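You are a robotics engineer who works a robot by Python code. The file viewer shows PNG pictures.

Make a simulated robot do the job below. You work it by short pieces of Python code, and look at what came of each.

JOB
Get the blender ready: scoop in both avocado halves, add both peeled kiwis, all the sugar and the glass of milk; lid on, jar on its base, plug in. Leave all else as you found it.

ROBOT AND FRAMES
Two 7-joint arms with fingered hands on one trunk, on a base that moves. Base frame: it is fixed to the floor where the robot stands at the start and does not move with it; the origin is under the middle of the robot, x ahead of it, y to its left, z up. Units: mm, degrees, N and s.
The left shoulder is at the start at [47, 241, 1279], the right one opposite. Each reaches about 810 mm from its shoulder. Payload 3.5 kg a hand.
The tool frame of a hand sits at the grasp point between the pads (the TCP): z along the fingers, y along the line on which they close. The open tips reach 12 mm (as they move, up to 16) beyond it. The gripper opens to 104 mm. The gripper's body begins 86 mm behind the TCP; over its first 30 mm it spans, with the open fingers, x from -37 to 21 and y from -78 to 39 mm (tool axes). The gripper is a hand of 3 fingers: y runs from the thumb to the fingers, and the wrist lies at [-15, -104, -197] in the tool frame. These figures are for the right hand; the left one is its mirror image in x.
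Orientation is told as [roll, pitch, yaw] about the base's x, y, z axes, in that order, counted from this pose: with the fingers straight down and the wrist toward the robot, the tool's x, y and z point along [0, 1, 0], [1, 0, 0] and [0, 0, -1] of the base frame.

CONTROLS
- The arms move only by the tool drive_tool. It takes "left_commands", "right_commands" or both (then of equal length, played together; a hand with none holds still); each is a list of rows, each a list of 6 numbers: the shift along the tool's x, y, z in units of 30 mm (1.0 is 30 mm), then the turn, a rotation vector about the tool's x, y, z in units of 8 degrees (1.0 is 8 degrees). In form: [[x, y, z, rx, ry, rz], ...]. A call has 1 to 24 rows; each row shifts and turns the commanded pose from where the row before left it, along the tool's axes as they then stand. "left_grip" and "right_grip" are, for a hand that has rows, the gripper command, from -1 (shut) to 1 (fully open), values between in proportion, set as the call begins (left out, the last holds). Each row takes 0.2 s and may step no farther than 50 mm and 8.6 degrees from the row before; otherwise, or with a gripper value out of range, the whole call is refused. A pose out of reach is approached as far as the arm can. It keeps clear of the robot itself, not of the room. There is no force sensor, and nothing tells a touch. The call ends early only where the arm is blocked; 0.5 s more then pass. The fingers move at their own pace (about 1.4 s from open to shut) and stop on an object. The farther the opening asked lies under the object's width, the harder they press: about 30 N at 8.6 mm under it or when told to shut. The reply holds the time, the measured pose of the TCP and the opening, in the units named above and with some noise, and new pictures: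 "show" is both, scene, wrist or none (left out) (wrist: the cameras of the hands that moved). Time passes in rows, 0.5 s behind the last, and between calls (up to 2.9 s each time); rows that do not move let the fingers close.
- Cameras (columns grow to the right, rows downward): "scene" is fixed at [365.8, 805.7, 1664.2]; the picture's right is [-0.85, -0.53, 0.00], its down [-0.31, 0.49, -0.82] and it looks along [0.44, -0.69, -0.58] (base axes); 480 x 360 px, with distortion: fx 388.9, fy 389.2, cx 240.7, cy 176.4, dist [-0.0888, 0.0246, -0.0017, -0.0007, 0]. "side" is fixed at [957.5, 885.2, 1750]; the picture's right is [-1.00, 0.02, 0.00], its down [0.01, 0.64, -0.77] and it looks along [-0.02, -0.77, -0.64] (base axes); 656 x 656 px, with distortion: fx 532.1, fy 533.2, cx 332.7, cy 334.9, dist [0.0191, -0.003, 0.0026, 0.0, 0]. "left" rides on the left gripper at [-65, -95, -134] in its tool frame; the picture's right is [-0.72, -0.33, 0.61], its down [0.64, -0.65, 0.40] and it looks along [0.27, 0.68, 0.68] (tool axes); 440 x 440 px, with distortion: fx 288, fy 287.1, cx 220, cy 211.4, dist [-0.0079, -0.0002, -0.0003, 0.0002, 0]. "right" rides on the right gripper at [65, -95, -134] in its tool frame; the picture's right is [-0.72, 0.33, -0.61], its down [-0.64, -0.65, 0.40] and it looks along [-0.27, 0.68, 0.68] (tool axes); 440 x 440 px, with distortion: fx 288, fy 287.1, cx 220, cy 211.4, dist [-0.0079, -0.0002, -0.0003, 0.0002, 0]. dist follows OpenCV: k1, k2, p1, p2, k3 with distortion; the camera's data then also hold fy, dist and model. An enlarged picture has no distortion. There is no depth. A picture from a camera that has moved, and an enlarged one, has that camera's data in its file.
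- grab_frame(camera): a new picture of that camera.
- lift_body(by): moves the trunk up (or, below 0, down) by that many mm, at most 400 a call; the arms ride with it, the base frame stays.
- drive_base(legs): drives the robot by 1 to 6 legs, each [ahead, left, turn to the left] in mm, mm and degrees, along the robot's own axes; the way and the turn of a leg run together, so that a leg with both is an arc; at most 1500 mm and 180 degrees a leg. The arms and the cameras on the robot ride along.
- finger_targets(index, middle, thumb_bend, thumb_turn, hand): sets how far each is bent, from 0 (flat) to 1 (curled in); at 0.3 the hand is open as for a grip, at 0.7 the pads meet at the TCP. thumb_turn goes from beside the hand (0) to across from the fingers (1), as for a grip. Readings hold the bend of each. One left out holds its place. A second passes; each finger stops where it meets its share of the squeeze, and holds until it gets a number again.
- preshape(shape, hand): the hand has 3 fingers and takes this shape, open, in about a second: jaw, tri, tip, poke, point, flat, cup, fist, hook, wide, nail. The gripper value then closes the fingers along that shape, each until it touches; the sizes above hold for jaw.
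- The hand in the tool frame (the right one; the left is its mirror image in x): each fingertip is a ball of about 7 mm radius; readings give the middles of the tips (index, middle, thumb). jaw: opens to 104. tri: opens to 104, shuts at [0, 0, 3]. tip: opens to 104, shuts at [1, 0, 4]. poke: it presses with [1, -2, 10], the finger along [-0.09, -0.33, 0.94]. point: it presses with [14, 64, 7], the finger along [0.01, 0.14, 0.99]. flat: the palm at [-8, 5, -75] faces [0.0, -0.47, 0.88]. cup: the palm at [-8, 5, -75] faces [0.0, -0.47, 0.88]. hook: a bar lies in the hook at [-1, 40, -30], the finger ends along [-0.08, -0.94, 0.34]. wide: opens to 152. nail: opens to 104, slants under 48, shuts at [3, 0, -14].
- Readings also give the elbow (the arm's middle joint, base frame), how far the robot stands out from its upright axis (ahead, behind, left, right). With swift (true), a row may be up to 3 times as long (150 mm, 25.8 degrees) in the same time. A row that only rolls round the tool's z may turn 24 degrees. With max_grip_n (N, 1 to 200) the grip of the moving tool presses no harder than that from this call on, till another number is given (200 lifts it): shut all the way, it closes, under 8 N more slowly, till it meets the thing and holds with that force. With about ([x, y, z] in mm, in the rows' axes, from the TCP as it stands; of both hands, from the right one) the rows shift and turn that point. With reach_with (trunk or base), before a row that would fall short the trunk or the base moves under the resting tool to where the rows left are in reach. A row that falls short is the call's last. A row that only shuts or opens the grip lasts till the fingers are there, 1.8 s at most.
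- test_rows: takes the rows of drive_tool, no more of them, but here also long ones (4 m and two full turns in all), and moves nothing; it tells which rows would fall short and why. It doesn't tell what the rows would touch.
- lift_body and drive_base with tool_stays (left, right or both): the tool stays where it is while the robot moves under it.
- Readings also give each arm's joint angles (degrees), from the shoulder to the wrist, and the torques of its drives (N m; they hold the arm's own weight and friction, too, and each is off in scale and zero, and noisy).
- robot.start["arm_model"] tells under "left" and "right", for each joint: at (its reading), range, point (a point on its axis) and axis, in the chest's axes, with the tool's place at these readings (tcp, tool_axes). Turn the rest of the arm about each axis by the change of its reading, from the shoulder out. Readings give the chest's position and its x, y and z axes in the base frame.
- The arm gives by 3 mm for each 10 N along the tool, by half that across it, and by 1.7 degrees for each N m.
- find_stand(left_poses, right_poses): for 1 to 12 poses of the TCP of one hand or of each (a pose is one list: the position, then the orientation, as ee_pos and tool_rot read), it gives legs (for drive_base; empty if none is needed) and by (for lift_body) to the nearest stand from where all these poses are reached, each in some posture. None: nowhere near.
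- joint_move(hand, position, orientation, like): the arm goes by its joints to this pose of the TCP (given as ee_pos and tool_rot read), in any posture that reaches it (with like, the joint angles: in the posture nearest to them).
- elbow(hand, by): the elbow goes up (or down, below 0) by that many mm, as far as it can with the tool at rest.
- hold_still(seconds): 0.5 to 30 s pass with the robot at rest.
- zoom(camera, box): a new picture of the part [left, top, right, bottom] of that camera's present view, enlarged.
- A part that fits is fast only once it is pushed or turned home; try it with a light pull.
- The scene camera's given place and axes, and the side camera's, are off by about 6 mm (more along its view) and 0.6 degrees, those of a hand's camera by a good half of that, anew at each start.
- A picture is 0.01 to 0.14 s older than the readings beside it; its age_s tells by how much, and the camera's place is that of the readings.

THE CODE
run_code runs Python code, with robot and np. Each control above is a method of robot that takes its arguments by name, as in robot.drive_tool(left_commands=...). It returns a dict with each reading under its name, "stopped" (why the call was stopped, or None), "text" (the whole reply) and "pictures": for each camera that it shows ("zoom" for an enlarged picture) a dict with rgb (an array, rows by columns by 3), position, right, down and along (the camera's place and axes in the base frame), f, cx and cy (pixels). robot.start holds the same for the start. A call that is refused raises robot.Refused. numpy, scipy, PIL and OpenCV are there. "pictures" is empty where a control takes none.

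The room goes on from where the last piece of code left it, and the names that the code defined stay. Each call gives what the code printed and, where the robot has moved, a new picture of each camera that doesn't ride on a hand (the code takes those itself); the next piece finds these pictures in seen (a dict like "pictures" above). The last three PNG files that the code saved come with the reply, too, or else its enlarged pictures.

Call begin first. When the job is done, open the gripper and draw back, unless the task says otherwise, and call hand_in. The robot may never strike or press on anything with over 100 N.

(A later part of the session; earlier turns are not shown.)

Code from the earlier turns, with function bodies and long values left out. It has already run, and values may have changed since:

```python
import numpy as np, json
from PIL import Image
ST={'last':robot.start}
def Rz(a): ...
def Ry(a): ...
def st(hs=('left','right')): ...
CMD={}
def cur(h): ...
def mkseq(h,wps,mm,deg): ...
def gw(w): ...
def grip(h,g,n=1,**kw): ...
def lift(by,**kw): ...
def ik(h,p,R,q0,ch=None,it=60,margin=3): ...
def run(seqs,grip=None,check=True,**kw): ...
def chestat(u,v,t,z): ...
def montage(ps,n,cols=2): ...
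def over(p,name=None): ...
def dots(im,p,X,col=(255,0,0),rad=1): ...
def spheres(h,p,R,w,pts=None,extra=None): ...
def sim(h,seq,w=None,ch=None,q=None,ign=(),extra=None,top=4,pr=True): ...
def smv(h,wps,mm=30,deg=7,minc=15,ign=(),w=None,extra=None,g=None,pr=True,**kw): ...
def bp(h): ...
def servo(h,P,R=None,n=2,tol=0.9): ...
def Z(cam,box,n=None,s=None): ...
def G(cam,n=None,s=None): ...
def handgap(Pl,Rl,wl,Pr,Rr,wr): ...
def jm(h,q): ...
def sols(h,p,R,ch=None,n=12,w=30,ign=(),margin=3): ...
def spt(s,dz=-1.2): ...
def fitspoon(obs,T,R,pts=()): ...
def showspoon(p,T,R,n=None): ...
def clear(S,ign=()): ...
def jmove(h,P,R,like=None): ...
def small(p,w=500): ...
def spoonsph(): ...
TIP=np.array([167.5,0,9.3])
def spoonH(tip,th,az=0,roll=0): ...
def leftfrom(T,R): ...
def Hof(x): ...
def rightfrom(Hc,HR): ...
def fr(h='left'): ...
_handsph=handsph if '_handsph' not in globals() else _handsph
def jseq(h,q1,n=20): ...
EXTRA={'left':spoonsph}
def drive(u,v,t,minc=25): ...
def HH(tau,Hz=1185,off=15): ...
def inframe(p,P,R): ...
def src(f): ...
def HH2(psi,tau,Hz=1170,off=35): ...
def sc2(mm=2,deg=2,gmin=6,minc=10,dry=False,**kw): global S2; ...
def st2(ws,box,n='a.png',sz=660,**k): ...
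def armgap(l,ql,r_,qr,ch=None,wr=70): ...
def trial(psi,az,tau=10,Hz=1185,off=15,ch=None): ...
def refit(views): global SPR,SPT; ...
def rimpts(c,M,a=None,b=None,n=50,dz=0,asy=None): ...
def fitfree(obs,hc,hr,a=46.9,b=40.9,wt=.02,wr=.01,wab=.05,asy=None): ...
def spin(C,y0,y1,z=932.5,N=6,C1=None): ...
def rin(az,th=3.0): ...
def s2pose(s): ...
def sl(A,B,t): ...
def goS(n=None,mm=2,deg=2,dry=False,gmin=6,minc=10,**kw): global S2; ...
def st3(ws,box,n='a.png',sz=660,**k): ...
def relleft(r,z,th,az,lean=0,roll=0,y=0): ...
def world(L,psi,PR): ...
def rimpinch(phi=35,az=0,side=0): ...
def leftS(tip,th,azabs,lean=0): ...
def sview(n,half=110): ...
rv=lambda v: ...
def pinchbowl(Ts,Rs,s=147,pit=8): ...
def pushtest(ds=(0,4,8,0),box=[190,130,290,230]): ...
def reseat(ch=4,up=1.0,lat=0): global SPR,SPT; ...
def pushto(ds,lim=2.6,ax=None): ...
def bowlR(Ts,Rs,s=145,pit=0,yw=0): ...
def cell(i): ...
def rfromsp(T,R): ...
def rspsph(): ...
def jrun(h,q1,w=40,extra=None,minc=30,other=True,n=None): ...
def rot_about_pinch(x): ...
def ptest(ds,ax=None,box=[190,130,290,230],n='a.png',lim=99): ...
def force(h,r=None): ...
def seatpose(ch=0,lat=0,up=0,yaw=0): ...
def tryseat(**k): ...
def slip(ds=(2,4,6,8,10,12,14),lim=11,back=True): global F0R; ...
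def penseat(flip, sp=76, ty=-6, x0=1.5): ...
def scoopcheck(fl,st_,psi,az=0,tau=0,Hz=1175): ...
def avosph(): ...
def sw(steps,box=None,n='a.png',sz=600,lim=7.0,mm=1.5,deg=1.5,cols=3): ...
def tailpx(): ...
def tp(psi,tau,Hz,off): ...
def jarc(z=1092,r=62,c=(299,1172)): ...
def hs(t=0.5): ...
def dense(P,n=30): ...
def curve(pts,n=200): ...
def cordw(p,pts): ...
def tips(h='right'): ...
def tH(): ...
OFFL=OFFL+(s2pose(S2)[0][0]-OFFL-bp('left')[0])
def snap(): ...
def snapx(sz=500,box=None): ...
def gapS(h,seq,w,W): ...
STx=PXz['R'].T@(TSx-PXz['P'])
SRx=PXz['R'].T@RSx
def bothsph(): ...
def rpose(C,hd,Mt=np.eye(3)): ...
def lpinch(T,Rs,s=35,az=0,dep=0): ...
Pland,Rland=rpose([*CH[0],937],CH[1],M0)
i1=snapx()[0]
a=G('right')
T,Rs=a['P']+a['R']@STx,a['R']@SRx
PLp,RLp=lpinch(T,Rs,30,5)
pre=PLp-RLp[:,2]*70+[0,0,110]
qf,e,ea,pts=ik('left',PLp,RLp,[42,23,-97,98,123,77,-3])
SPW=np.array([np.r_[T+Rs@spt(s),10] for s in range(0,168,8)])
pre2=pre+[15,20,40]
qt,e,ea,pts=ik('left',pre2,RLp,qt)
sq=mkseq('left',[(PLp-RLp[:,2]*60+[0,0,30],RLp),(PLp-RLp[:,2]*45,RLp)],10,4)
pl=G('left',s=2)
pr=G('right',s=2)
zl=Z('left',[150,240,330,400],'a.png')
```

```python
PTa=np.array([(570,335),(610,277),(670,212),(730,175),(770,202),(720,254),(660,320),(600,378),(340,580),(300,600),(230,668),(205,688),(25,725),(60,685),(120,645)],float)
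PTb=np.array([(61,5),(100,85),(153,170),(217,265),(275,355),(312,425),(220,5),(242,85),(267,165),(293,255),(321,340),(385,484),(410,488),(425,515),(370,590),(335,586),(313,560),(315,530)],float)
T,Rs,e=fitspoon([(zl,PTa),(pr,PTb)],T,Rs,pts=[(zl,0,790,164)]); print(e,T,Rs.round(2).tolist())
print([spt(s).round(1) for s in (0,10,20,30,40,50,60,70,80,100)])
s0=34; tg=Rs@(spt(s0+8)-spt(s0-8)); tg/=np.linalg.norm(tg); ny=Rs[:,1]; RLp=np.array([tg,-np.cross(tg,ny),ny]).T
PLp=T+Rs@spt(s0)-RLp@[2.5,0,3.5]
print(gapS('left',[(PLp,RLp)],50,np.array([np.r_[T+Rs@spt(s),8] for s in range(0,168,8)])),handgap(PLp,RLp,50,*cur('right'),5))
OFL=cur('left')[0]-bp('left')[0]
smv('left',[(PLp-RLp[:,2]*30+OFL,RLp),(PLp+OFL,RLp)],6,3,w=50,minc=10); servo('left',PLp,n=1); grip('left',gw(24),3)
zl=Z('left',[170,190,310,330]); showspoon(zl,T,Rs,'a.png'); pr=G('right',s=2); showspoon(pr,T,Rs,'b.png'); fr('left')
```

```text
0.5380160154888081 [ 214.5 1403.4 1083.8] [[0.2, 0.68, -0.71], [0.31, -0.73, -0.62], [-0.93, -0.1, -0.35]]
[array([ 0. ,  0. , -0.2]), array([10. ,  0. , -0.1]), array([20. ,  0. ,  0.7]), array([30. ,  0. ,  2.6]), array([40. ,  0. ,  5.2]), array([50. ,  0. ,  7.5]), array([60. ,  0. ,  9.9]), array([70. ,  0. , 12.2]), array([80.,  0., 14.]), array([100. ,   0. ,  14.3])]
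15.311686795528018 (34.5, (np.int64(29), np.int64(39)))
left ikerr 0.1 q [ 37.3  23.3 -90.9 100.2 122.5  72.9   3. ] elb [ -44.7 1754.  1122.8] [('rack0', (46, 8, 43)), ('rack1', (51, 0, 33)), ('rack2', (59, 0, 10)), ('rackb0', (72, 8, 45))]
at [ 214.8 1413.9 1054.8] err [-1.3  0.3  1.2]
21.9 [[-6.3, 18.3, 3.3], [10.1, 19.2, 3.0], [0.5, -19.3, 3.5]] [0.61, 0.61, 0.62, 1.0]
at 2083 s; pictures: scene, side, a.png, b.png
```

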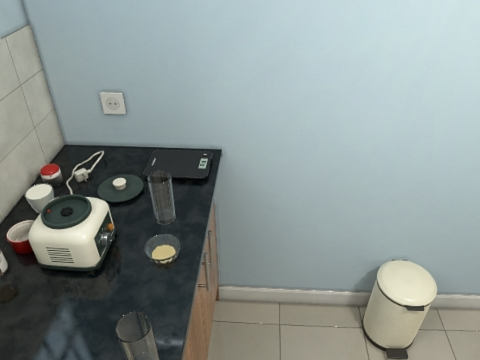

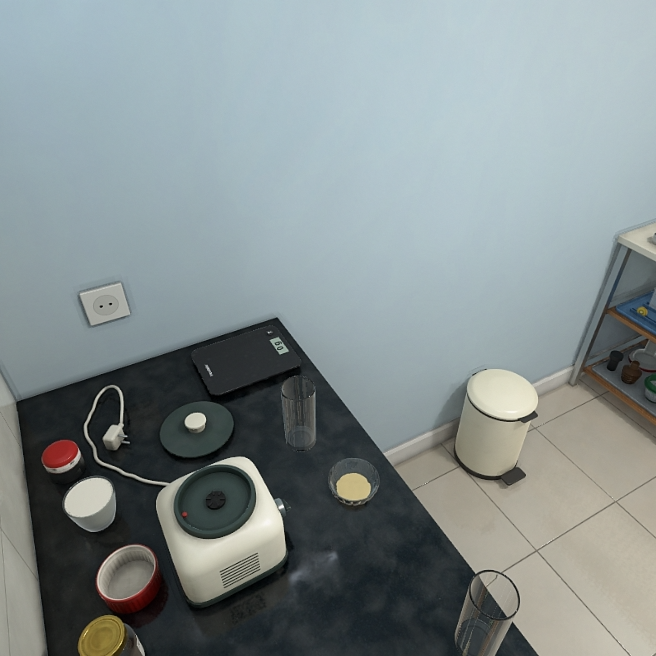

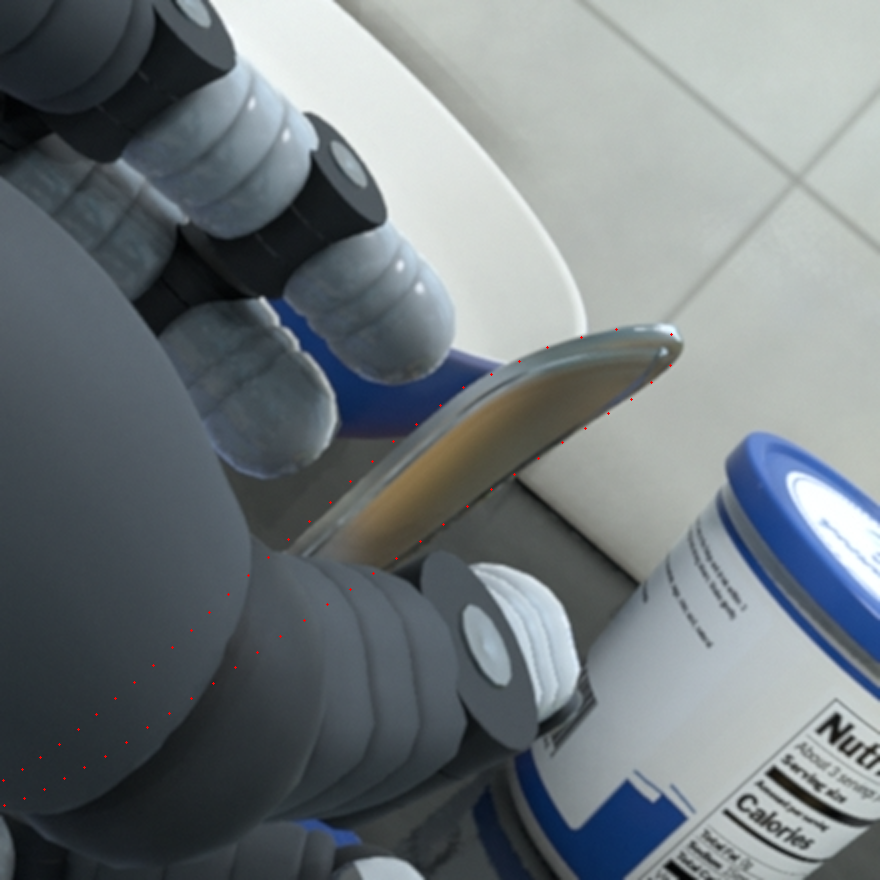

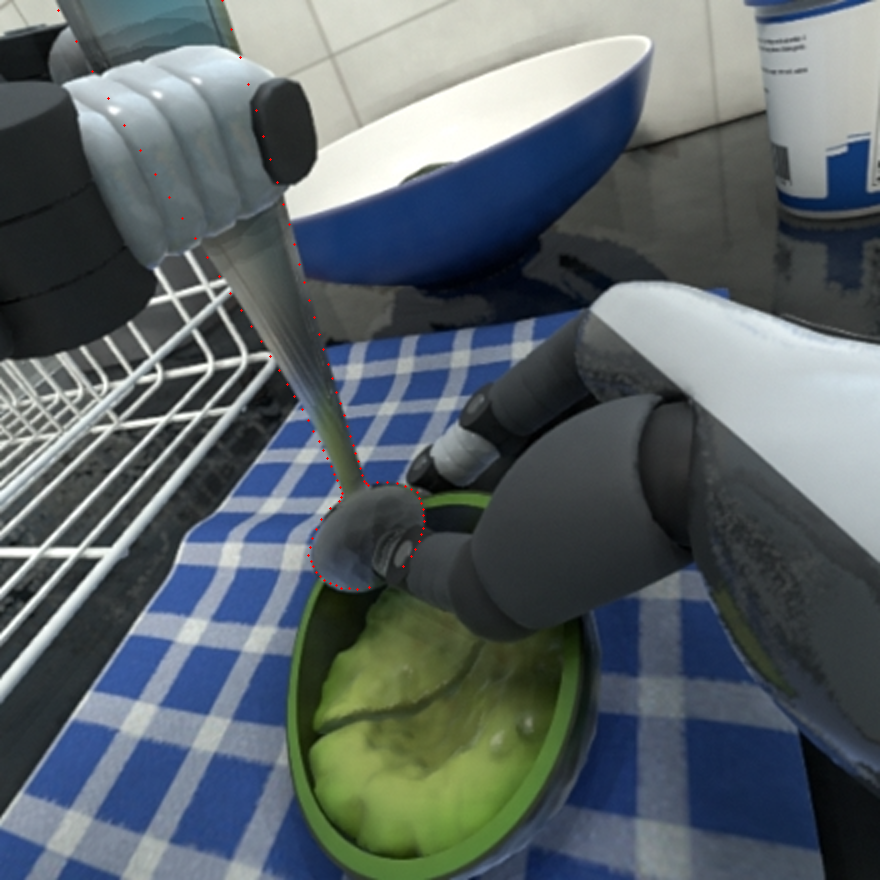

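```python
grip('left',-1,5,max_grip_n=14); hs(0.5); fr('left'); i0=small(showspoon(Z('left',[170,190,310,330]),T,Rs),500); i1=small(over(G('right',s=2)),500)
grip('right',gw(22),4); hs(1); fr('right'); fr('left'); i2=small(showspoon(Z('left',[170,190,310,330]),T,Rs),500); i3=small(showspoon(G('right',s=2),T,Rs),500)
montage([i0,i1,i2,i3],'a.png',2)
```

```text
0.0 [[-5.9, 5.4, 3.8], [11.2, 6.1, 2.8], [0.5, -6.8, 2.8]] [0.7, 0.7, 0.7, 1.0]
23.8 [[6.0, 18.3, 3.5], [-10.7, 18.2, 3.9], [0.5, -19.4, 1.4]] [0.61, 0.61, 0.6, 1.0]
0.0 [[-5.9, 5.4, 3.8], [12.5, 6.2, 2.7], [0.5, -6.8, 2.8]] [0.7, 0.71, 0.7, 1.0]
at 2088 s; pictures: scene, side, a.png
```

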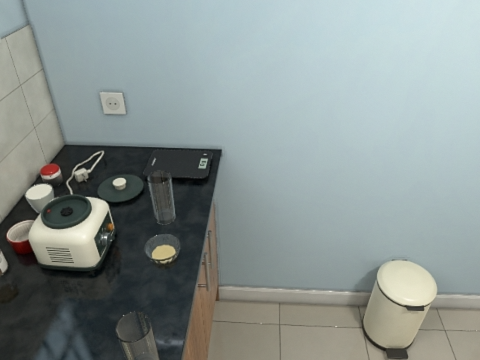

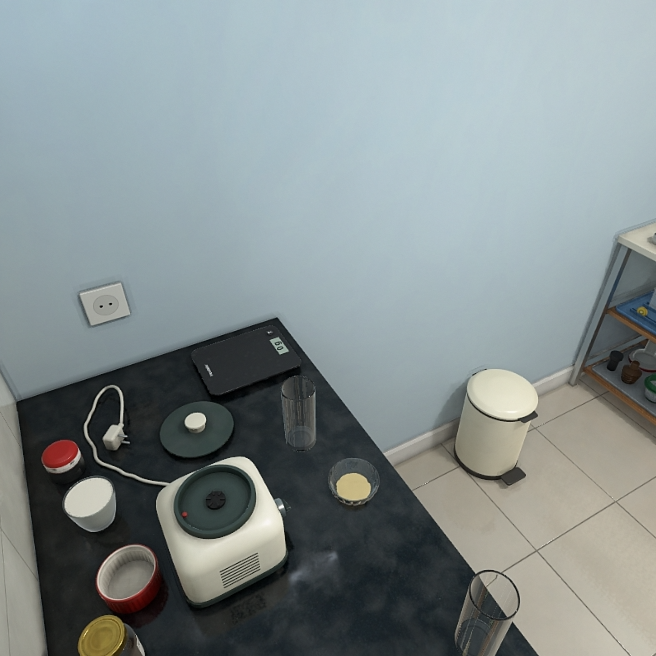

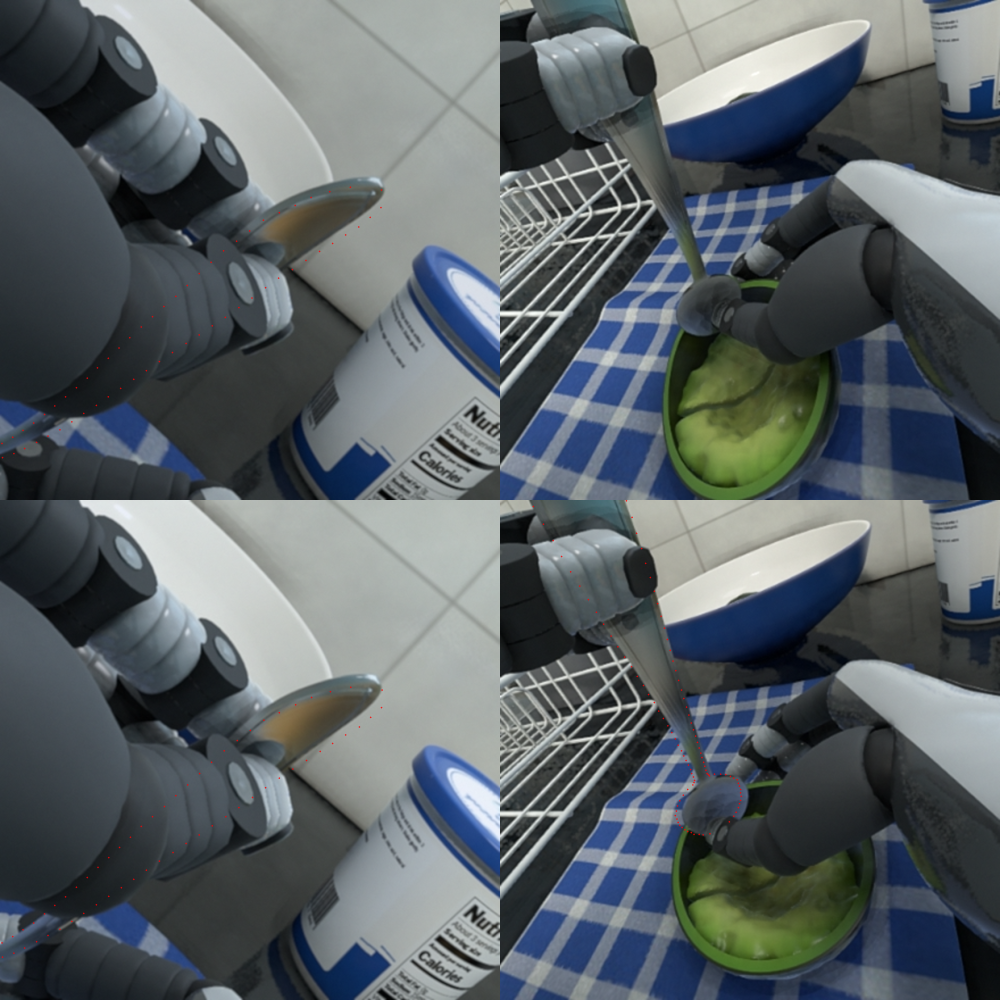

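```python
EXTRA.pop('right',None)
grip('right',gw(36),3)
P,R=cur('left'); run({'left':mkseq('left',[(P+[0,0,20],R),(P+[0,8,50],R)],5,3)}); fr('left')
b=G('left'); SPT,SPR=RLp.T@(T-PLp),RLp.T@Rs; EXTRA['left']=spoonsph
PA1,B1=sview('a.png',150); PL1=Z('left',[170,190,310,330],'b.png'); pr=G('right','c.png',2)
```

```text
0.0 [[-5.9, 5.4, 3.8], [11.1, 5.4, 3.2], [-1.1, -6.3, 2.9]] [0.7, 0.71, 0.7, 1.0]
at 2092 s; pictures: scene, side, a.png, b.png, c.png
```

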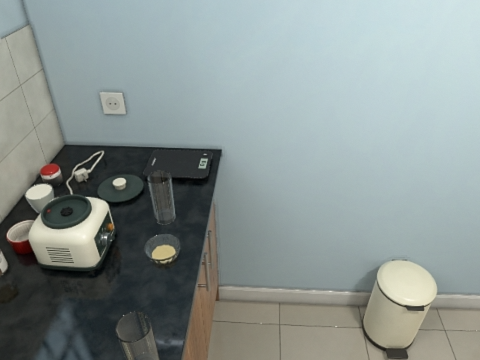

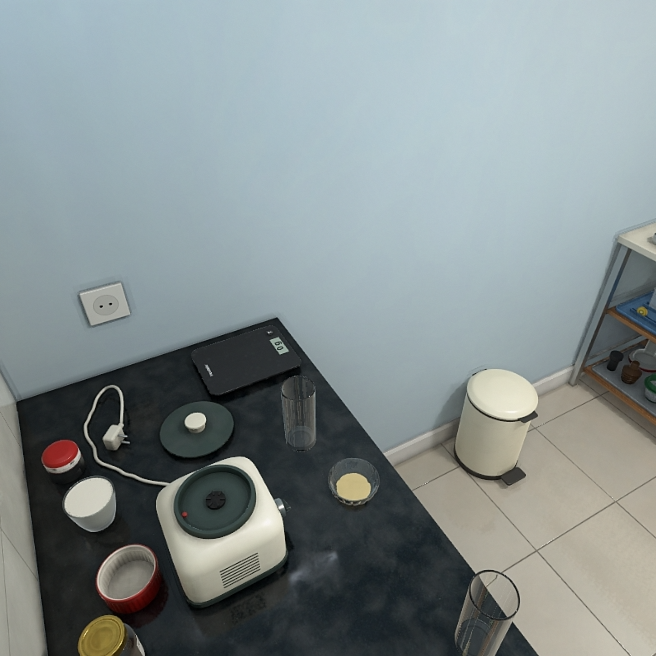

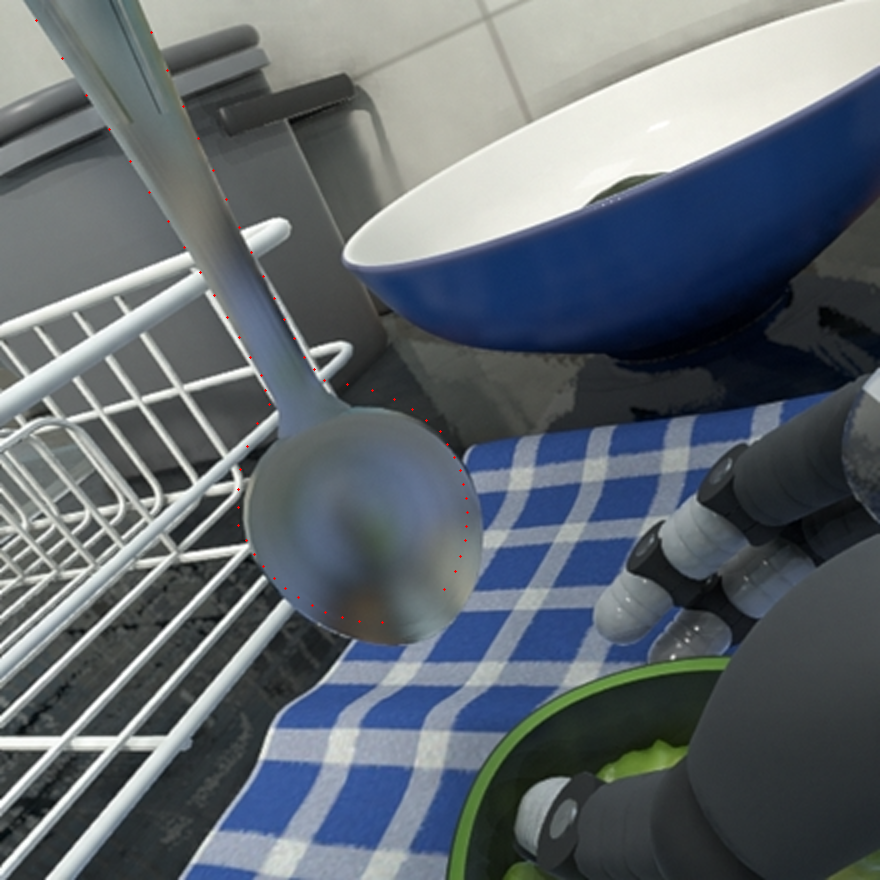

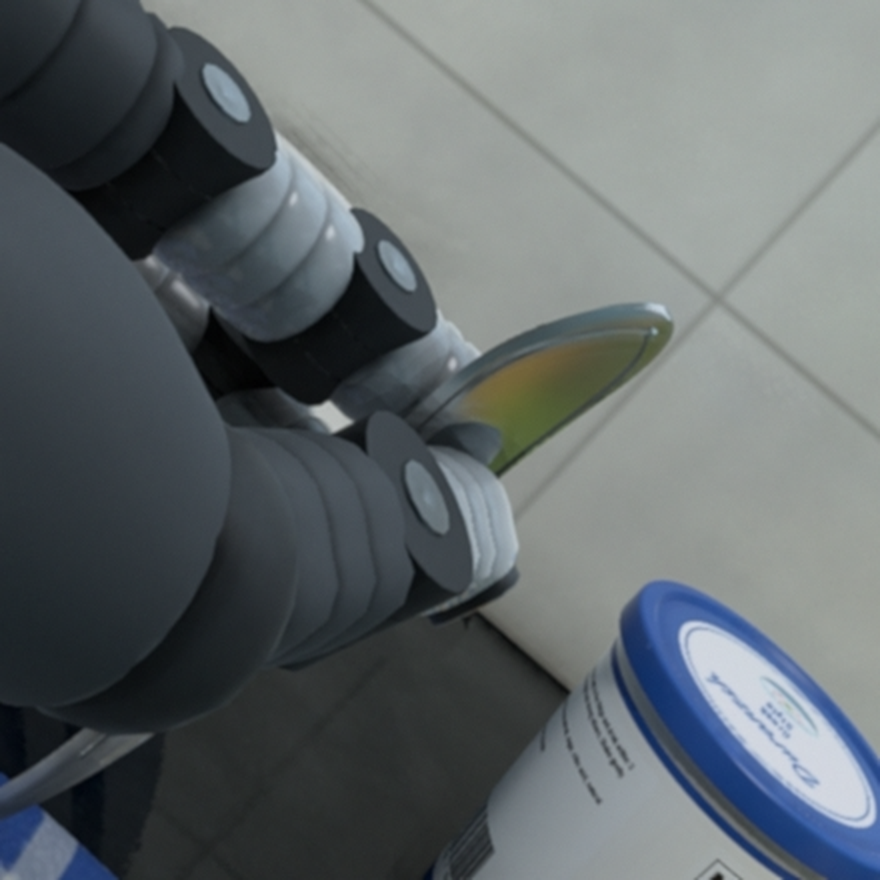

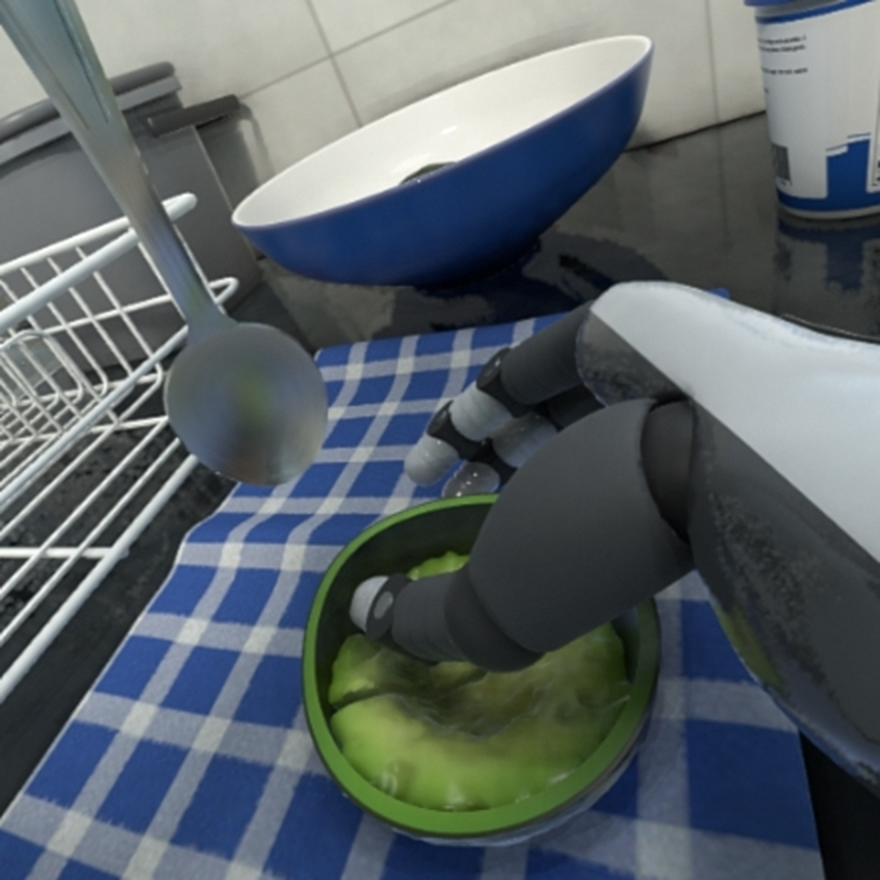

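```python
PTa=np.array([(360,406),(400,413),(440,437),(470,478),(483,525),(477,575),(450,620),(410,644),(365,640),(315,615),(270,575),(246,520),(252,475),(280,415),(255,365),(215,290),(150,185),(90,95),(35,10),(315,380),(280,315),(240,235),(195,135),(150,20)],float)
PTl=np.array([(440,382),(500,345),(560,318),(620,305),(640,375),(590,408),(530,450),(20,785),(90,735),(60,790),(130,748)],float)
obs=[(inframe(PA1,B1['P'],B1['R']),PTa),(inframe(PL1,PL1['P'],PL1['R']),PTl)]
T_,R_,e=fitspoon(obs,SPT,SPR,pts=[(obs[1][0],0,669,315)]); print(e,T_,R_.round(2).tolist(),T_+R_@TIP,'old',SPT,SPT+SPR@TIP); SPT,SPR=T_,R_; print(SPR.T@(np.array([0,0,3.])-SPT))
PR=np.array([(302,660),(308,610),(330,565),(370,527),(420,503),(480,494),(655,610),(661,660),(645,720),(600,780),(540,820),(470,838),(400,826),(345,785),(313,725)],float)
c,M,ab=fitfree([(pr,PR)],np.array([220,1422,938.]),Rz(49),48.4,41.5,wt=np.array([.005,.005,.1]),wr=.01,wab=3); Hc2,HM2_=c,M
def rimpinch(phi,pitch=25,slope=15,dep=8):
    t=np.radians(phi); X=rimpts(np.zeros(3),np.eye(3),48.4,41.5,n=361); i=int(phi)%360; p=X[i]; tg=X[i+1]-X[i-1]; tg/=np.linalg.norm(tg); n=np.array([tg[1],-tg[0],0])
    s=np.radians(slope); y=n*np.cos(s)-np.array([0,0,1])*np.sin(s); dn=-n*np.sin(s)-np.array([0,0,1])*np.cos(s)
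    z=tg*np.cos(np.radians(pitch))+dn*np.sin(np.radians(pitch)); R=np.array([np.cross(y,z),y,z]).T
    return p-n*1.5+dn*dep-R@[0,0,3],R
for phi in (-80,-65,-50):
    p,R=rimpinch(phi); S=_handsph('right',4); X=p+S[:,:3]@R.T; print(phi,np.c_[X,S[:,3]][[9,19,32,29,26,23,20]].round().tolist(),'low',(X[:,2]-S[:,3]).min().round(1), (M@R)[:,2].round(2))
```

```text
0.3475229443064546 [-31.1  -1.6   4.7] [[0.98, 0.01, 0.19], [0.19, -0.05, -0.98], [-0.0, 1.0, -0.06]] [135.1  20.9   3.6] old [-31.4  -4.5   3.5] [133.5  26.5   3.5]
[30.9 -1.4  4.4]
c [ 219.5 1416.7  936.8] head 53.5 n [ 0. -0.  1.] ab 48.4 41.5 dx [-4.4 -3.1 -1.2  1.8 -1.2  4.5] rms 0.24
-80 [[13.0, -45.0, -5.0, 7.0], [6.0, -43.0, -19.0, 7.0], [5.0, -28.0, -5.0, 8.0], [-12.0, -25.0, 5.0, 10.0], [-39.0, -25.0, 21.0, 12.0], [-60.0, -35.0, 32.0, 16.0], [-81.0, -40.0, 44.0, 16.0]] low -27.0 [ 0.2  0.9 -0.4]
-65 [[26.0, -40.0, -5.0, 7.0], [19.0, -40.0, -19.0, 7.0], [15.0, -25.0, -5.0, 8.0], [-2.0, -25.0, 5.0, 10.0], [-29.0, -31.0, 21.0, 12.0], [-47.0, -44.0, 32.0, 16.0], [-67.0, -54.0, 44.0, 16.0]] low -27.0 [ 0.1  0.9 -0.4]
-50 [[38.0, -33.0, -5.0, 7.0], [30.0, -34.0, -19.0, 7.0], [24.0, -20.0, -5.0, 8.0], [7.0, -24.0, 5.0, 10.0], [-18.0, -35.0, 21.0, 12.0], [-34.0, -51.0, 32.0, 16.0], [-51.0, -65.0, 44.0, 16.0]] low -27.0 [-0.1  0.9 -0.4]
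at 2092 s; pictures: none, as the robot has not moved
```

```python
P,R=cur('left'); smv('left',[(P+[10,30,40],R),(P+[20,80,110],R)],12,4,w=0,extra=spoonsph(),minc=15); fr('left')
CMD.pop('right',None); P,R=cur('right'); smv('right',[(P+[0,0,35],R)],6,3,w=36,minc=5)
ph,Rh=rimpinch(-70); Mh=Rz(53.5); Pp,Rp=Hc2+Mh@ph,Mh@Rh
smv('right',[(Pp+[0,0,35],Rp)],8,3,w=20,g=gw(20),minc=10); servo('right',Pp+[0,0,35],n=1)
pr=G('right',s=2); im=over(pr); dots(im,pr,rimpts(Hc2,Mh,48.4,41.5),rad=2); i0=small(im,700)
OFR=cur('right')[0]-bp('right')[0]
smv('right',[(Pp+OFR+[0,0,12],Rp),(Pp+OFR,Rp)],4,3,w=20,minc=3); print(bp('right')[0]-Pp)
pr=Z('right',[110,180,370,440]); im=over(pr); dots(im,pr,rimpts(Hc2,Mh,48.4,41.5),rad=2); montage([i0,small(im,700)],'a.png'); fr('right')
```

```text
left ikerr 0.3 q [ 50.2  44.1 -80.3 131.4 145.9  73.  -12.8] elb [ -32.2 1850.8 1204.7] [('rack3', (66, 9, 49)), ('rack0', (68, 0, 52)), ('rack2', (73, 9, 49)), ('rack4', (77, 10, 49))]
0.0 [[-5.9, 5.4, 3.8], [11.1, 5.4, 3.2], [-1.1, -6.3, 2.9]] [0.7, 0.71, 0.7, 1.0]
right ikerr 0.2 q [ 21.6  19.9 -46.1  85.6  35.  -17.6  64.9] elb [ -91.7 1096.6 1092. ] [('counter', (23, 0, 19)), ('jhandle', (49, 5, 33)), ('board4', (67, 0, 38)), ('board3', (80, 0, 38))]
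right ikerr 0.2 q [ 17.1  18.3 -36.5  88.9  34.3 -29.9  74.9] elb [-109.8 1101.6 1083.3] [('jhandle', (18, 5, 33)), ('counter', (42, 5, 16)), ('jar', (69, 5, 33)), ('board4', (82, 5, 36))]
at [ 256.2 1406.   965.7] err [0.6 0.1 0.4]
right ikerr 0.1 q [ 19.   18.6 -41.2  81.2  37.3 -22.3  73.6] elb [-102.2 1101.3 1086. ] [('counter', (8, 8, 16)), ('jhandle', (17, 0, 33)), ('board4', (53, 8, 36)), ('board9', (67, 8, 33))]
[ 0.8 -0.1 -0.4]
19.1 [[5.1, 16.6, 3.7], [-11.3, 16.4, 4.3], [-0.3, -16.9, 3.2]] [0.63, 0.63, 0.63, 1.0]
at 2100 s; pictures: scene, side, a.png
```

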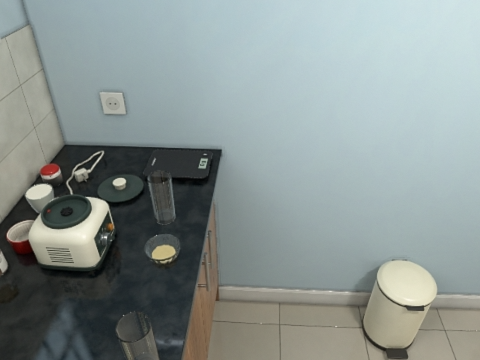

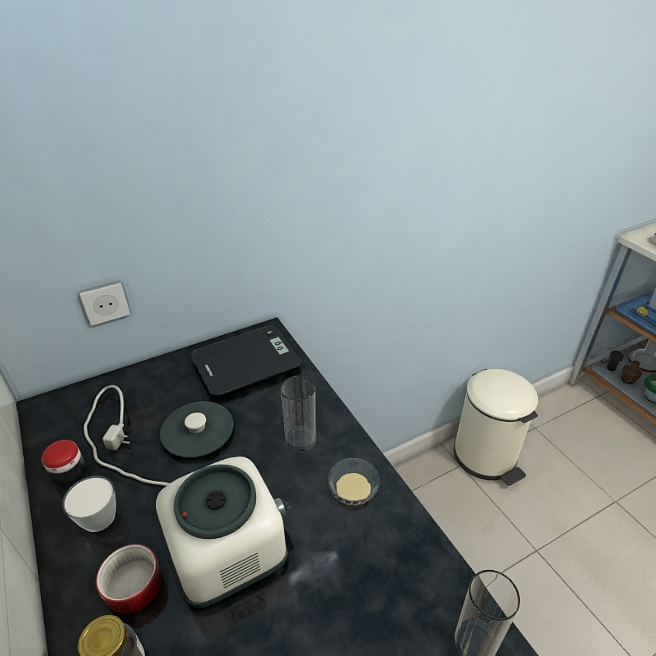

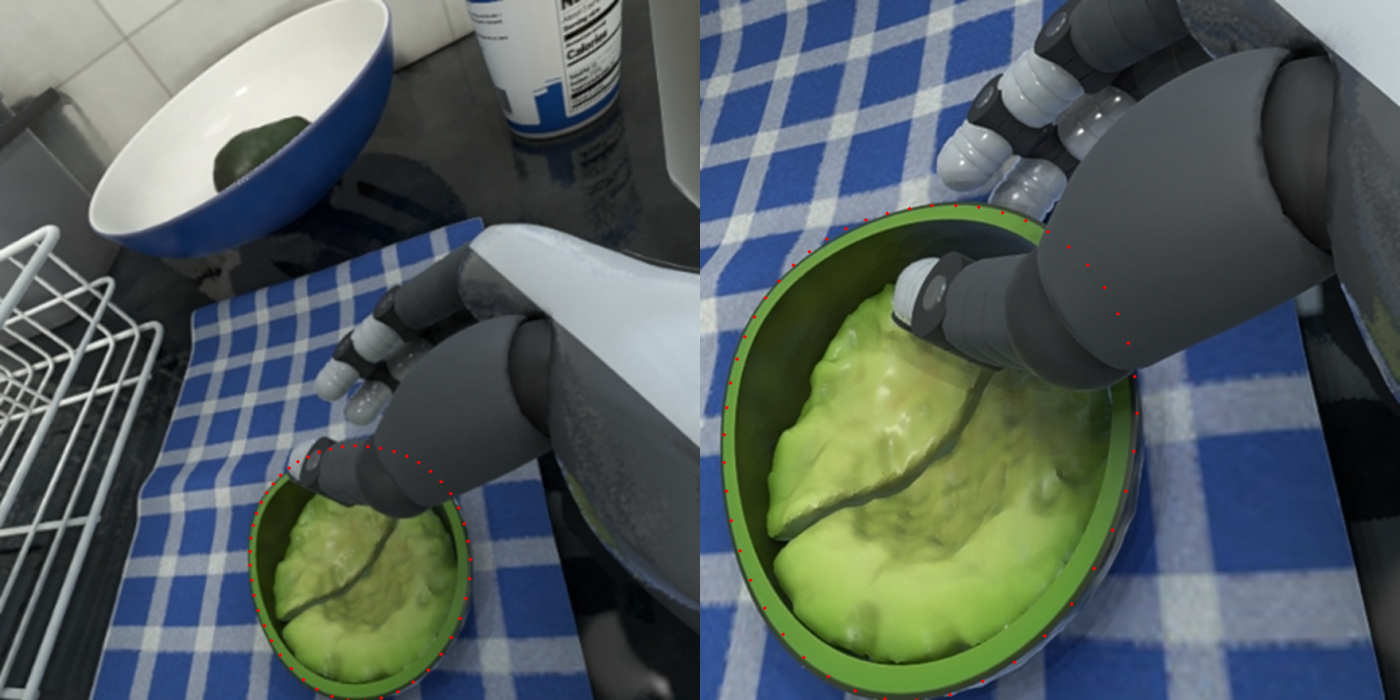

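```python
BXX=[110,180,370,440]
HT,HRt=Rp.T@(Hc2-Pp),Rp.T@Mh; AB=(48.4,41.5)
def snap(sz=500):
    p=Z('right',BXX); im=over(p); dots(im,p,rimpts(p['P']+p['R']@HT,p['R']@HRt,*AB),(255,0,0),2); return small(im,sz),p
grip('right',-1,5,max_grip_n=16); hs(0.5); fr('right'); ims=[snap()[0]]
P,R=cur('right'); run({'right':mkseq('right',[(P+[0,0,15],R)],3,3)}); hs(1); fr('right'); ims.append(snap()[0])
hs(3); fr('right'); im,pr=snap(); ims.append(im); montage(ims,'a.png',3); Image.fromarray(over(pr)).save('b.png')
```

```text
0.0 [[2.8, 4.9, 3.4], [-10.6, 5.8, 3.9], [-1.2, -5.5, 4.0]] [0.7, 0.7, 0.7, 1.0]
0.0 [[2.8, 4.9, 3.4], [-10.6, 5.8, 3.9], [-1.2, -5.5, 4.0]] [0.7, 0.7, 0.7, 1.0]
0.0 [[2.8, 4.9, 3.4], [-10.6, 5.8, 3.9], [-1.2, -5.5, 4.0]] [0.7, 0.7, 0.7, 1.0]
at 2108 s; pictures: scene, side, a.png, b.png
```

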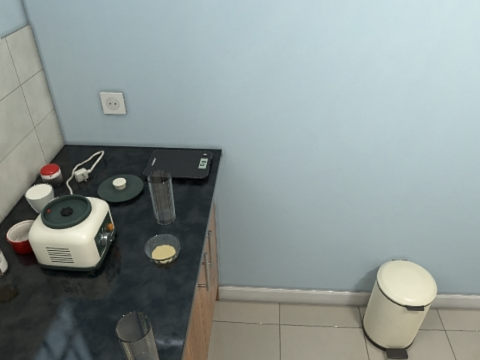

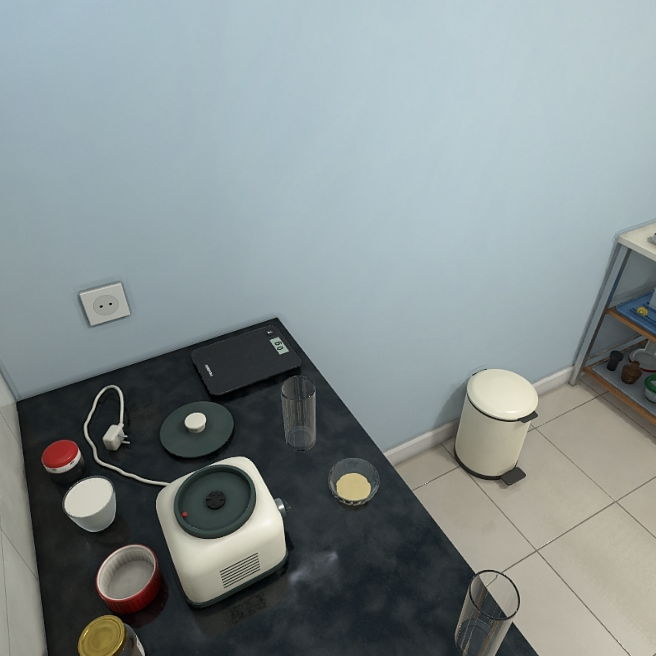

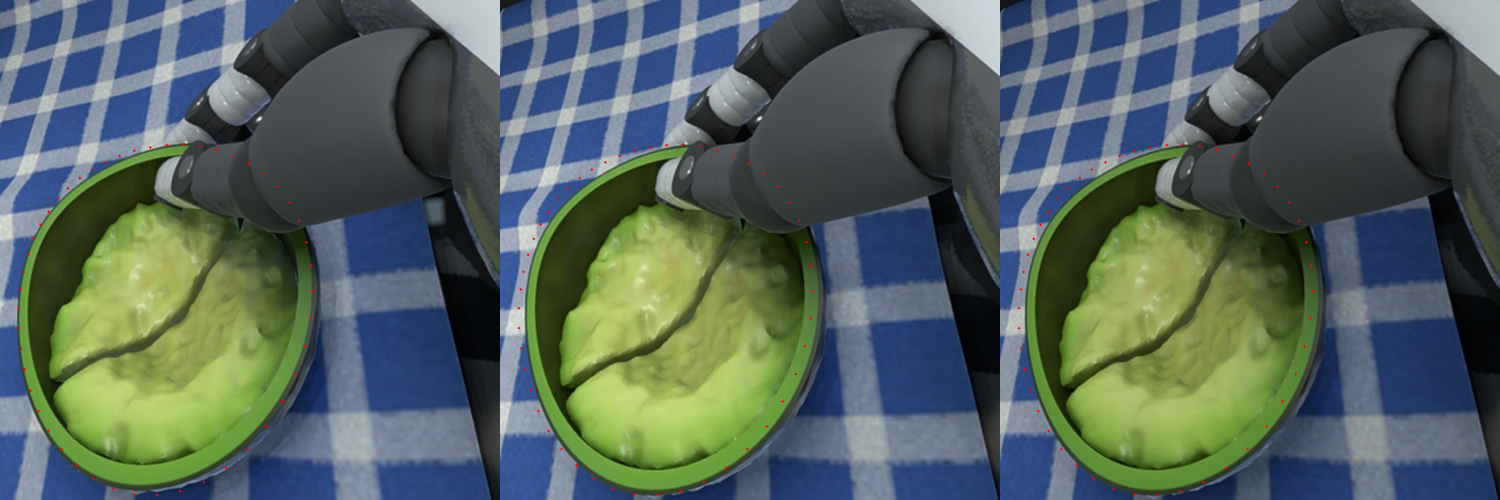

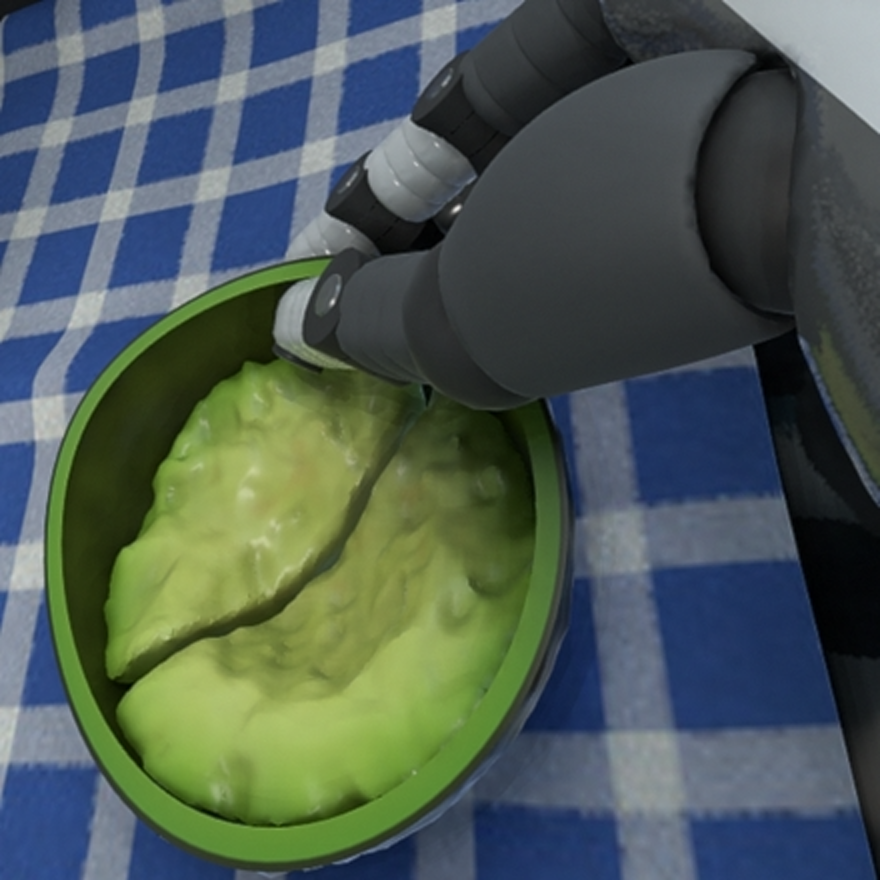

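```python
PR=np.array([(45,560),(52,480),(78,410),(125,350),(190,303),(260,270),(325,256),(548,410),(558,470),(560,540),(545,630),(500,725),(430,800),(350,850),(270,868),(190,848),(120,790),(70,705),(50,630)],float)
c,M,ab=fitfree([(pr,PR)],pr['P']+pr['R']@HT,pr['R']@HRt,48.4,41.5,wt=.01,wr=.01,wab=3)
HT,HRt=pr['R'].T@(c-pr['P']),pr['R'].T@M; print('tips in H',tH())
def avosph(): return np.array([np.r_[HT+HRt@[x,0,-6],r] for x,r in ((0,30),(18,27),(-18,27))])
EXTRA['right']=avosph
def halfdump(tilt,hdw=180,phd=140,off=24,low=1106):
    M=Rz(hdw)@Ry(tilt)@Rz(-phd); L=rimpts(np.zeros(3),np.eye(3),*AB,n=361)[int(phd)]; t=np.radians(tilt)
    C=np.array([299,1172,0.])-Rz(hdw)@[off,0,0]-M@L; C[2]=low+np.hypot(45*np.sin(t),34*np.cos(t)); return C,M
def s3pose(s):
    Hc,HR=halfdump(s['tilt'],s['hdw'],s['phd'],s['off'],s['low']); tip=Rz(s['az'])@[s['r'],s['y'],s['z']]
    _,R=spoonH(tip,s['th'],s['az'],0); R=R@Rz(s.get('lean',0)); T=tip-R@TIP
    P,Rl=leftfrom(Hc+HR@T,HR@R); return (P+OFFL,Rl),rightfrom(Hc,HR)
OFFL=np.zeros(3)
S3=dict(tilt=10,hdw=180,phd=140,off=24,low=1106,az=-10,r=42,y=0,z=10,th=-10,lean=0)
for b in (None,(-250,1300,0),(-257,1180,0)):
  ch=None if b is None else chestat(*b,1360)
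  for hdw in (165,190,215):
    q=np.array(ST['last']['left_joint angles']); q2=np.array(ST['last']['right_joint angles']); out=[]
    for s in (dict(),dict(tilt=20,z=-20,r=34,th=0),dict(tilt=45,z=-26,r=5,th=10),dict(tilt=65,z=-20,r=-25,th=10),dict(tilt=90,z=40,r=0,th=20)):
        l,r=s3pose(dict(S3,hdw=hdw,**s)); q,e,ea,pl=ik('left',*l,q,ch); q2,e2,ea2,pr_=ik('right',*r,q2,ch)
        cl=min((round(v[0]),k) for k,v in clear(spheres('left',*l,0,pl)).items()); cr=min((round(v[0]),k) for k,v in clear(spheres('right',*r,3,pr_)).items())
        out.append((round(jm('left',q)) if e+ea<1 else -1,cl[0],round(jm('right',q2)) if e2+ea2<1 else -1,cr[0],round(handgap(*l,0,*r,3)[0])))
    print(b,hdw,out)
```

```text
c [ 218.2 1414.9  950.8] head 59.5 n [0. 0. 1.] ab 48.4 41.5 dx [-1.5 -0.7 -0.8  0.7  2.1  5.9] rms 0.34
tips in H [array([ 16.3, -39.9,  -4.8]), array([ 11.1, -39.2, -17.1]), array([ 12.4, -29.5,  -6.1])]
None 165 [(8, 119, 49, 49, 84), (8, 88, 49, 41, 95), (8, 43, 44, 16, 83), (-1, 21, 40, 8, 69), (-1, 54, 38, -19, 120)]
None 190 [(3, 127, 67, 49, 84), (3, 98, 59, 41, 95), (-1, 64, 39, 16, 83), (-1, 44, 29, 7, 69), (-1, 54, -1, -19, 120)]
None 215 [(-1, 127, 44, 49, 84), (-1, 98, 39, 36, 95), (-1, 64, 16, 8, 83), (-1, 44, -1, -2, 69), (-1, 54, -1, -7, 120)]
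(-250, 1300, 0) 165 [(24, 119, 31, 49, 84), (30, 88, 30, 41, 95), (31, 43, 23, 16, 83), (24, 21, 18, 8, 69), (29, 54, 19, -19, 120)]
(-250, 1300, 0) 190 [(21, 127, 49, 49, 84), (28, 98, 51, 41, 95), (27, 64, 58, 16, 83), (17, 44, 51, 7, 69), (21, 54, -1, -19, 120)]
(-250, 1300, 0) 215 [(14, 127, 47, 49, 84), (16, 98, 44, 36, 95), (11, 64, 31, 8, 83), (-1, 44, -1, -2, 69), (-1, 54, -1, -7, 120)]
(-257, 1180, 0) 165 [(25, 119, 12, 49, 84), (44, 88, 11, 41, 95), (13, 43, 3, 16, 83), (6, 21, 6, 8, 69), (10, 54, 10, -19, 120)]
(-257, 1180, 0) 190 [(18, 127, 29, 49, 84), (29, 98, 30, 41, 95), (47, 64, 33, 16, 83), (39, 44, 30, 7, 69), (28, 54, -1, -19, 120)]
(-257, 1180, 0) 215 [(25, 127, 33, 49, 84), (27, 98, 30, 36, 95), (24, 64, 19, 8, 83), (18, 44, -1, -2, 69), (13, 54, -1, -7, 120)]
at 2108 s; pictures: none, as the robot has not moved
```

```python
S3=dict(tilt=10,hdw=180,phd=130,off=24,low=1125,az=-10,r=45,y=0,z=45,th=-10,lean=0); l3,r3=s3pose(S3); print(l3[0],r3[0],l3[1][:,2],r3[1][:,2])
db=np.array([-6,-167,0.])
P,R=cur('left'); lp=l3[0]-db+[0,60,20]
sq=mkseq('left',[(P+[0,0,120],R),(lp,l3[1])],15,4); sim('left',sq,w=0,extra=spoonsph())
P2,R2=cur('right'); rp=r3[0]-db+[-10,0,25]
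sq2=mkseq('right',[(P2+[-15,10,60],R2),(np.r_[P2[:2]+[-15,0],rp[2]],r3[1]),(rp,r3[1])],12,3); sim('right',sq2,w=3,extra=avosph()); print(min(handgap(*sq[-1],0,*x,3)[0] for x in sq2))
```

```text
[ 353.9 1194.  1340. ] [ 403.4 1159.1 1160.7] [ 0.7 -0.7  0.1] [ 0.4  0.9 -0.3]
left ikerr 59.9 q [ 45.4   6.9 -41.3 103.5 151.9  50.5 -42.1] elb [  12.3 1678.9 1154.1] [('rackb0', (79, 15, 58)), ('rack3', (84, 0, 49)), ('rack0', (87, 18, 58)), ('rack2', (90, 0, 49))]
right ikerr 0.3 q [ 39.1  18.5 -23.3  89.1  37.5 -44.3  76.4] elb [ -12.  1095.5 1143.5] [('jhandle', (20, 0, 33)), ('counter', (25, 0, 41)), ('jar', (71, 0, 33)), ('board4', (75, 0, 36))]
87.7
at 2108 s; pictures: none, as the robot has not moved
```

```python
for lz in (0,):
  for b in ((-252,1250,0,1360),(-252,1250,0,1420)):
    ch=chestat(*b)
    for s in (dict(),dict(tilt=25,z=10,th=0),dict(tilt=25,z=-22,r=33,th=5),dict(tilt=55,z=-22,r=-20,th=10)):
        l,r=s3pose(dict(S3,**s)); print(b[3],s,[(x[0],x[2].round().astype(int).tolist()) for x in sols('left',*l,ch,n=5,w=0)[:1]],[(x[0],x[1]) for x in sols('right',*r,ch,n=3,w=0)[:1]])
P,R=cur('left'); print(P,R[:,2],ST['last']['left_joint angles'])
for mid in ([(P+[90,30,40],R)],[(P+[110,40,60],l3[1])],[(P+[130,0,100],l3[1])]):
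    sim('left',mkseq('left',mid,15,4),w=0,extra=spoonsph())
```

```text
1360 {} [(23, [49, 3, -50, 95, -37, -53, 149])] [(23, 93)]
1360 {'tilt': 25, 'z': 10, 'th': 0} [(29, [66, 16, -83, 95, 135, 67, 11])] [(29, 91)]
1360 {'tilt': 25, 'z': -22, 'r': 33, 'th': 5} [(28, [64, 15, -83, 90, 136, 64, 17])] [(29, 91)]
1360 {'tilt': 55, 'z': -22, 'r': -20, 'th': 10} [(30, [56, 7, -96, 74, 98, 81, 38])] [(44, 63)]
1420 {} [(19, [66, 12, -82, 89, 145, 65, 3])] [(29, 112)]
1420 {'tilt': 25, 'z': 10, 'th': 0} [(37, [60, 14, -86, 86, 127, 65, 20])] [(46, 91)]
1420 {'tilt': 25, 'z': -22, 'r': 33, 'th': 5} [(35, [59, 12, -86, 80, 127, 62, 27])] [(46, 91)]
1420 {'tilt': 55, 'z': -22, 'r': -20, 'th': 10} [(24, [51, 1, -99, 56, 94, 84, 50])] [(41, 63)]
[ 234.9 1501.3 1214.8] [ 0.7 -0.7 -0.1] [50.6, 44.0, -81.1, 131.2, 145.5, 73.4, -12.1]
left ikerr 0.0 q [ 61.   45.6 -75.6 118.2 159.1  58.9 -11.7] elb [  -9.8 1857.5 1245.8] [('rack3', (74, 0, 49)), ('rack4', (79, 0, 49)), ('rack2', (84, 0, 49)), ('rack5', (91, 3, 49))]
left ikerr 0.0 q [ 57.   43.5 -72.7 110.4 142.5  52.9   5.5] elb [ -11.5 1848.9 1229.3] [('rack3', (76, 0, 49)), ('rack4', (80, 0, 49)), ('rack2', (86, 0, 49)), ('rack5', (95, 2, 49))]
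left ikerr 0.3 q [ 62.9  35.8 -71.5 107.  150.4  55.   -2.2] elb [  21.  1815.7 1239.6] [('rack3', (80, 0, 49)), ('rack4', (84, 0, 49)), ('rack2', (90, 0, 49)), ('rack5', (103, 0, 49))]
at 2108 s; pictures: none, as the robot has not moved
```

```python
P,R=cur('left'); smv('left',[(P+[110,40,60],l3[1])],15,4,w=0,extra=spoonsph(),minc=20)
P2,R2=cur('right'); rp=r3[0]-db+[-10,0,-35]
smv('right',[(P2+[-15,10,60],R2),(np.r_[P2[:2]+[-15,0],rp[2]],r3[1]),(rp,r3[1])],12,3,w=3,extra=avosph(),minc=15)
lift(60); drive(-252,1250,0); st(); fr('right'); fr('left')
a=G('right',s=2); im=over(a); dots(im,a,jarc(),(255,255,0),2); dots(im,a,rimpts(a['P']+a['R']@HT,a['R']@HRt,*AB),rad=2); b=G('left',s=2); im2=showspoon(b,b['P']+b['R']@SPT,b['R']@SPR); dots(im2,b,jarc(),(255,255,0),2); montage([small(im,750),small(im2,750)],'a.png')
```

```text
left ikerr 0.0 q [ 57.   43.5 -72.7 110.4 142.5  52.9   5.5] elb [ -11.5 1848.9 1229.3] [('rack3', (76, 0, 49)), ('rack4', (80, 0, 49)), ('rack2', (86, 0, 49)), ('rack5', (95, 2, 49))]
right ikerr 0.0 q [ 36.4  20.5 -28.9  83.   39.6 -33.   75.2] elb [ -24.6 1087.6 1136.2] [('jhandle', (20, 0, 33)), ('counter', (25, 0, 41)), ('jar', (31, 28, 36)), ('spout', (75, 30, 36))]
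drive clearance (54, 'jar')
t 2120.5 base [-244.9 1254.7    0.2] chest [-239.5 1254.5 1420. ] trunk [-514.0, 240.0]
left [ 340.9 1376.9 1333.6] rpy [-97.7  -6.4  43.3] w 0.0 jaw q [ 41.   36.8 -52.3 108.7 143.2  43.1  -9. ] elb [ -45.7 1658.  1233.3]
right [ 393.8 1163.5 1184. ] rpy [ 70.9   4.6 -23.3] w 0.0 jaw q [ 32.7  11.2 -16.4  80.8  40.6 -38.9  60.4] elb [ -40.6  962.3 1182. ]
0.0 [[2.8, 4.9, 3.4], [-10.2, 4.7, 5.0], [-1.2, -5.5, 4.0]] [0.7, 0.7, 0.7, 1.0]
0.0 [[-7.0, 5.2, 4.6], [9.4, 4.8, 2.9], [-1.1, -6.3, 2.9]] [0.7, 0.71, 0.7, 1.0]
at 2121 s; pictures: scene, side, a.png
```

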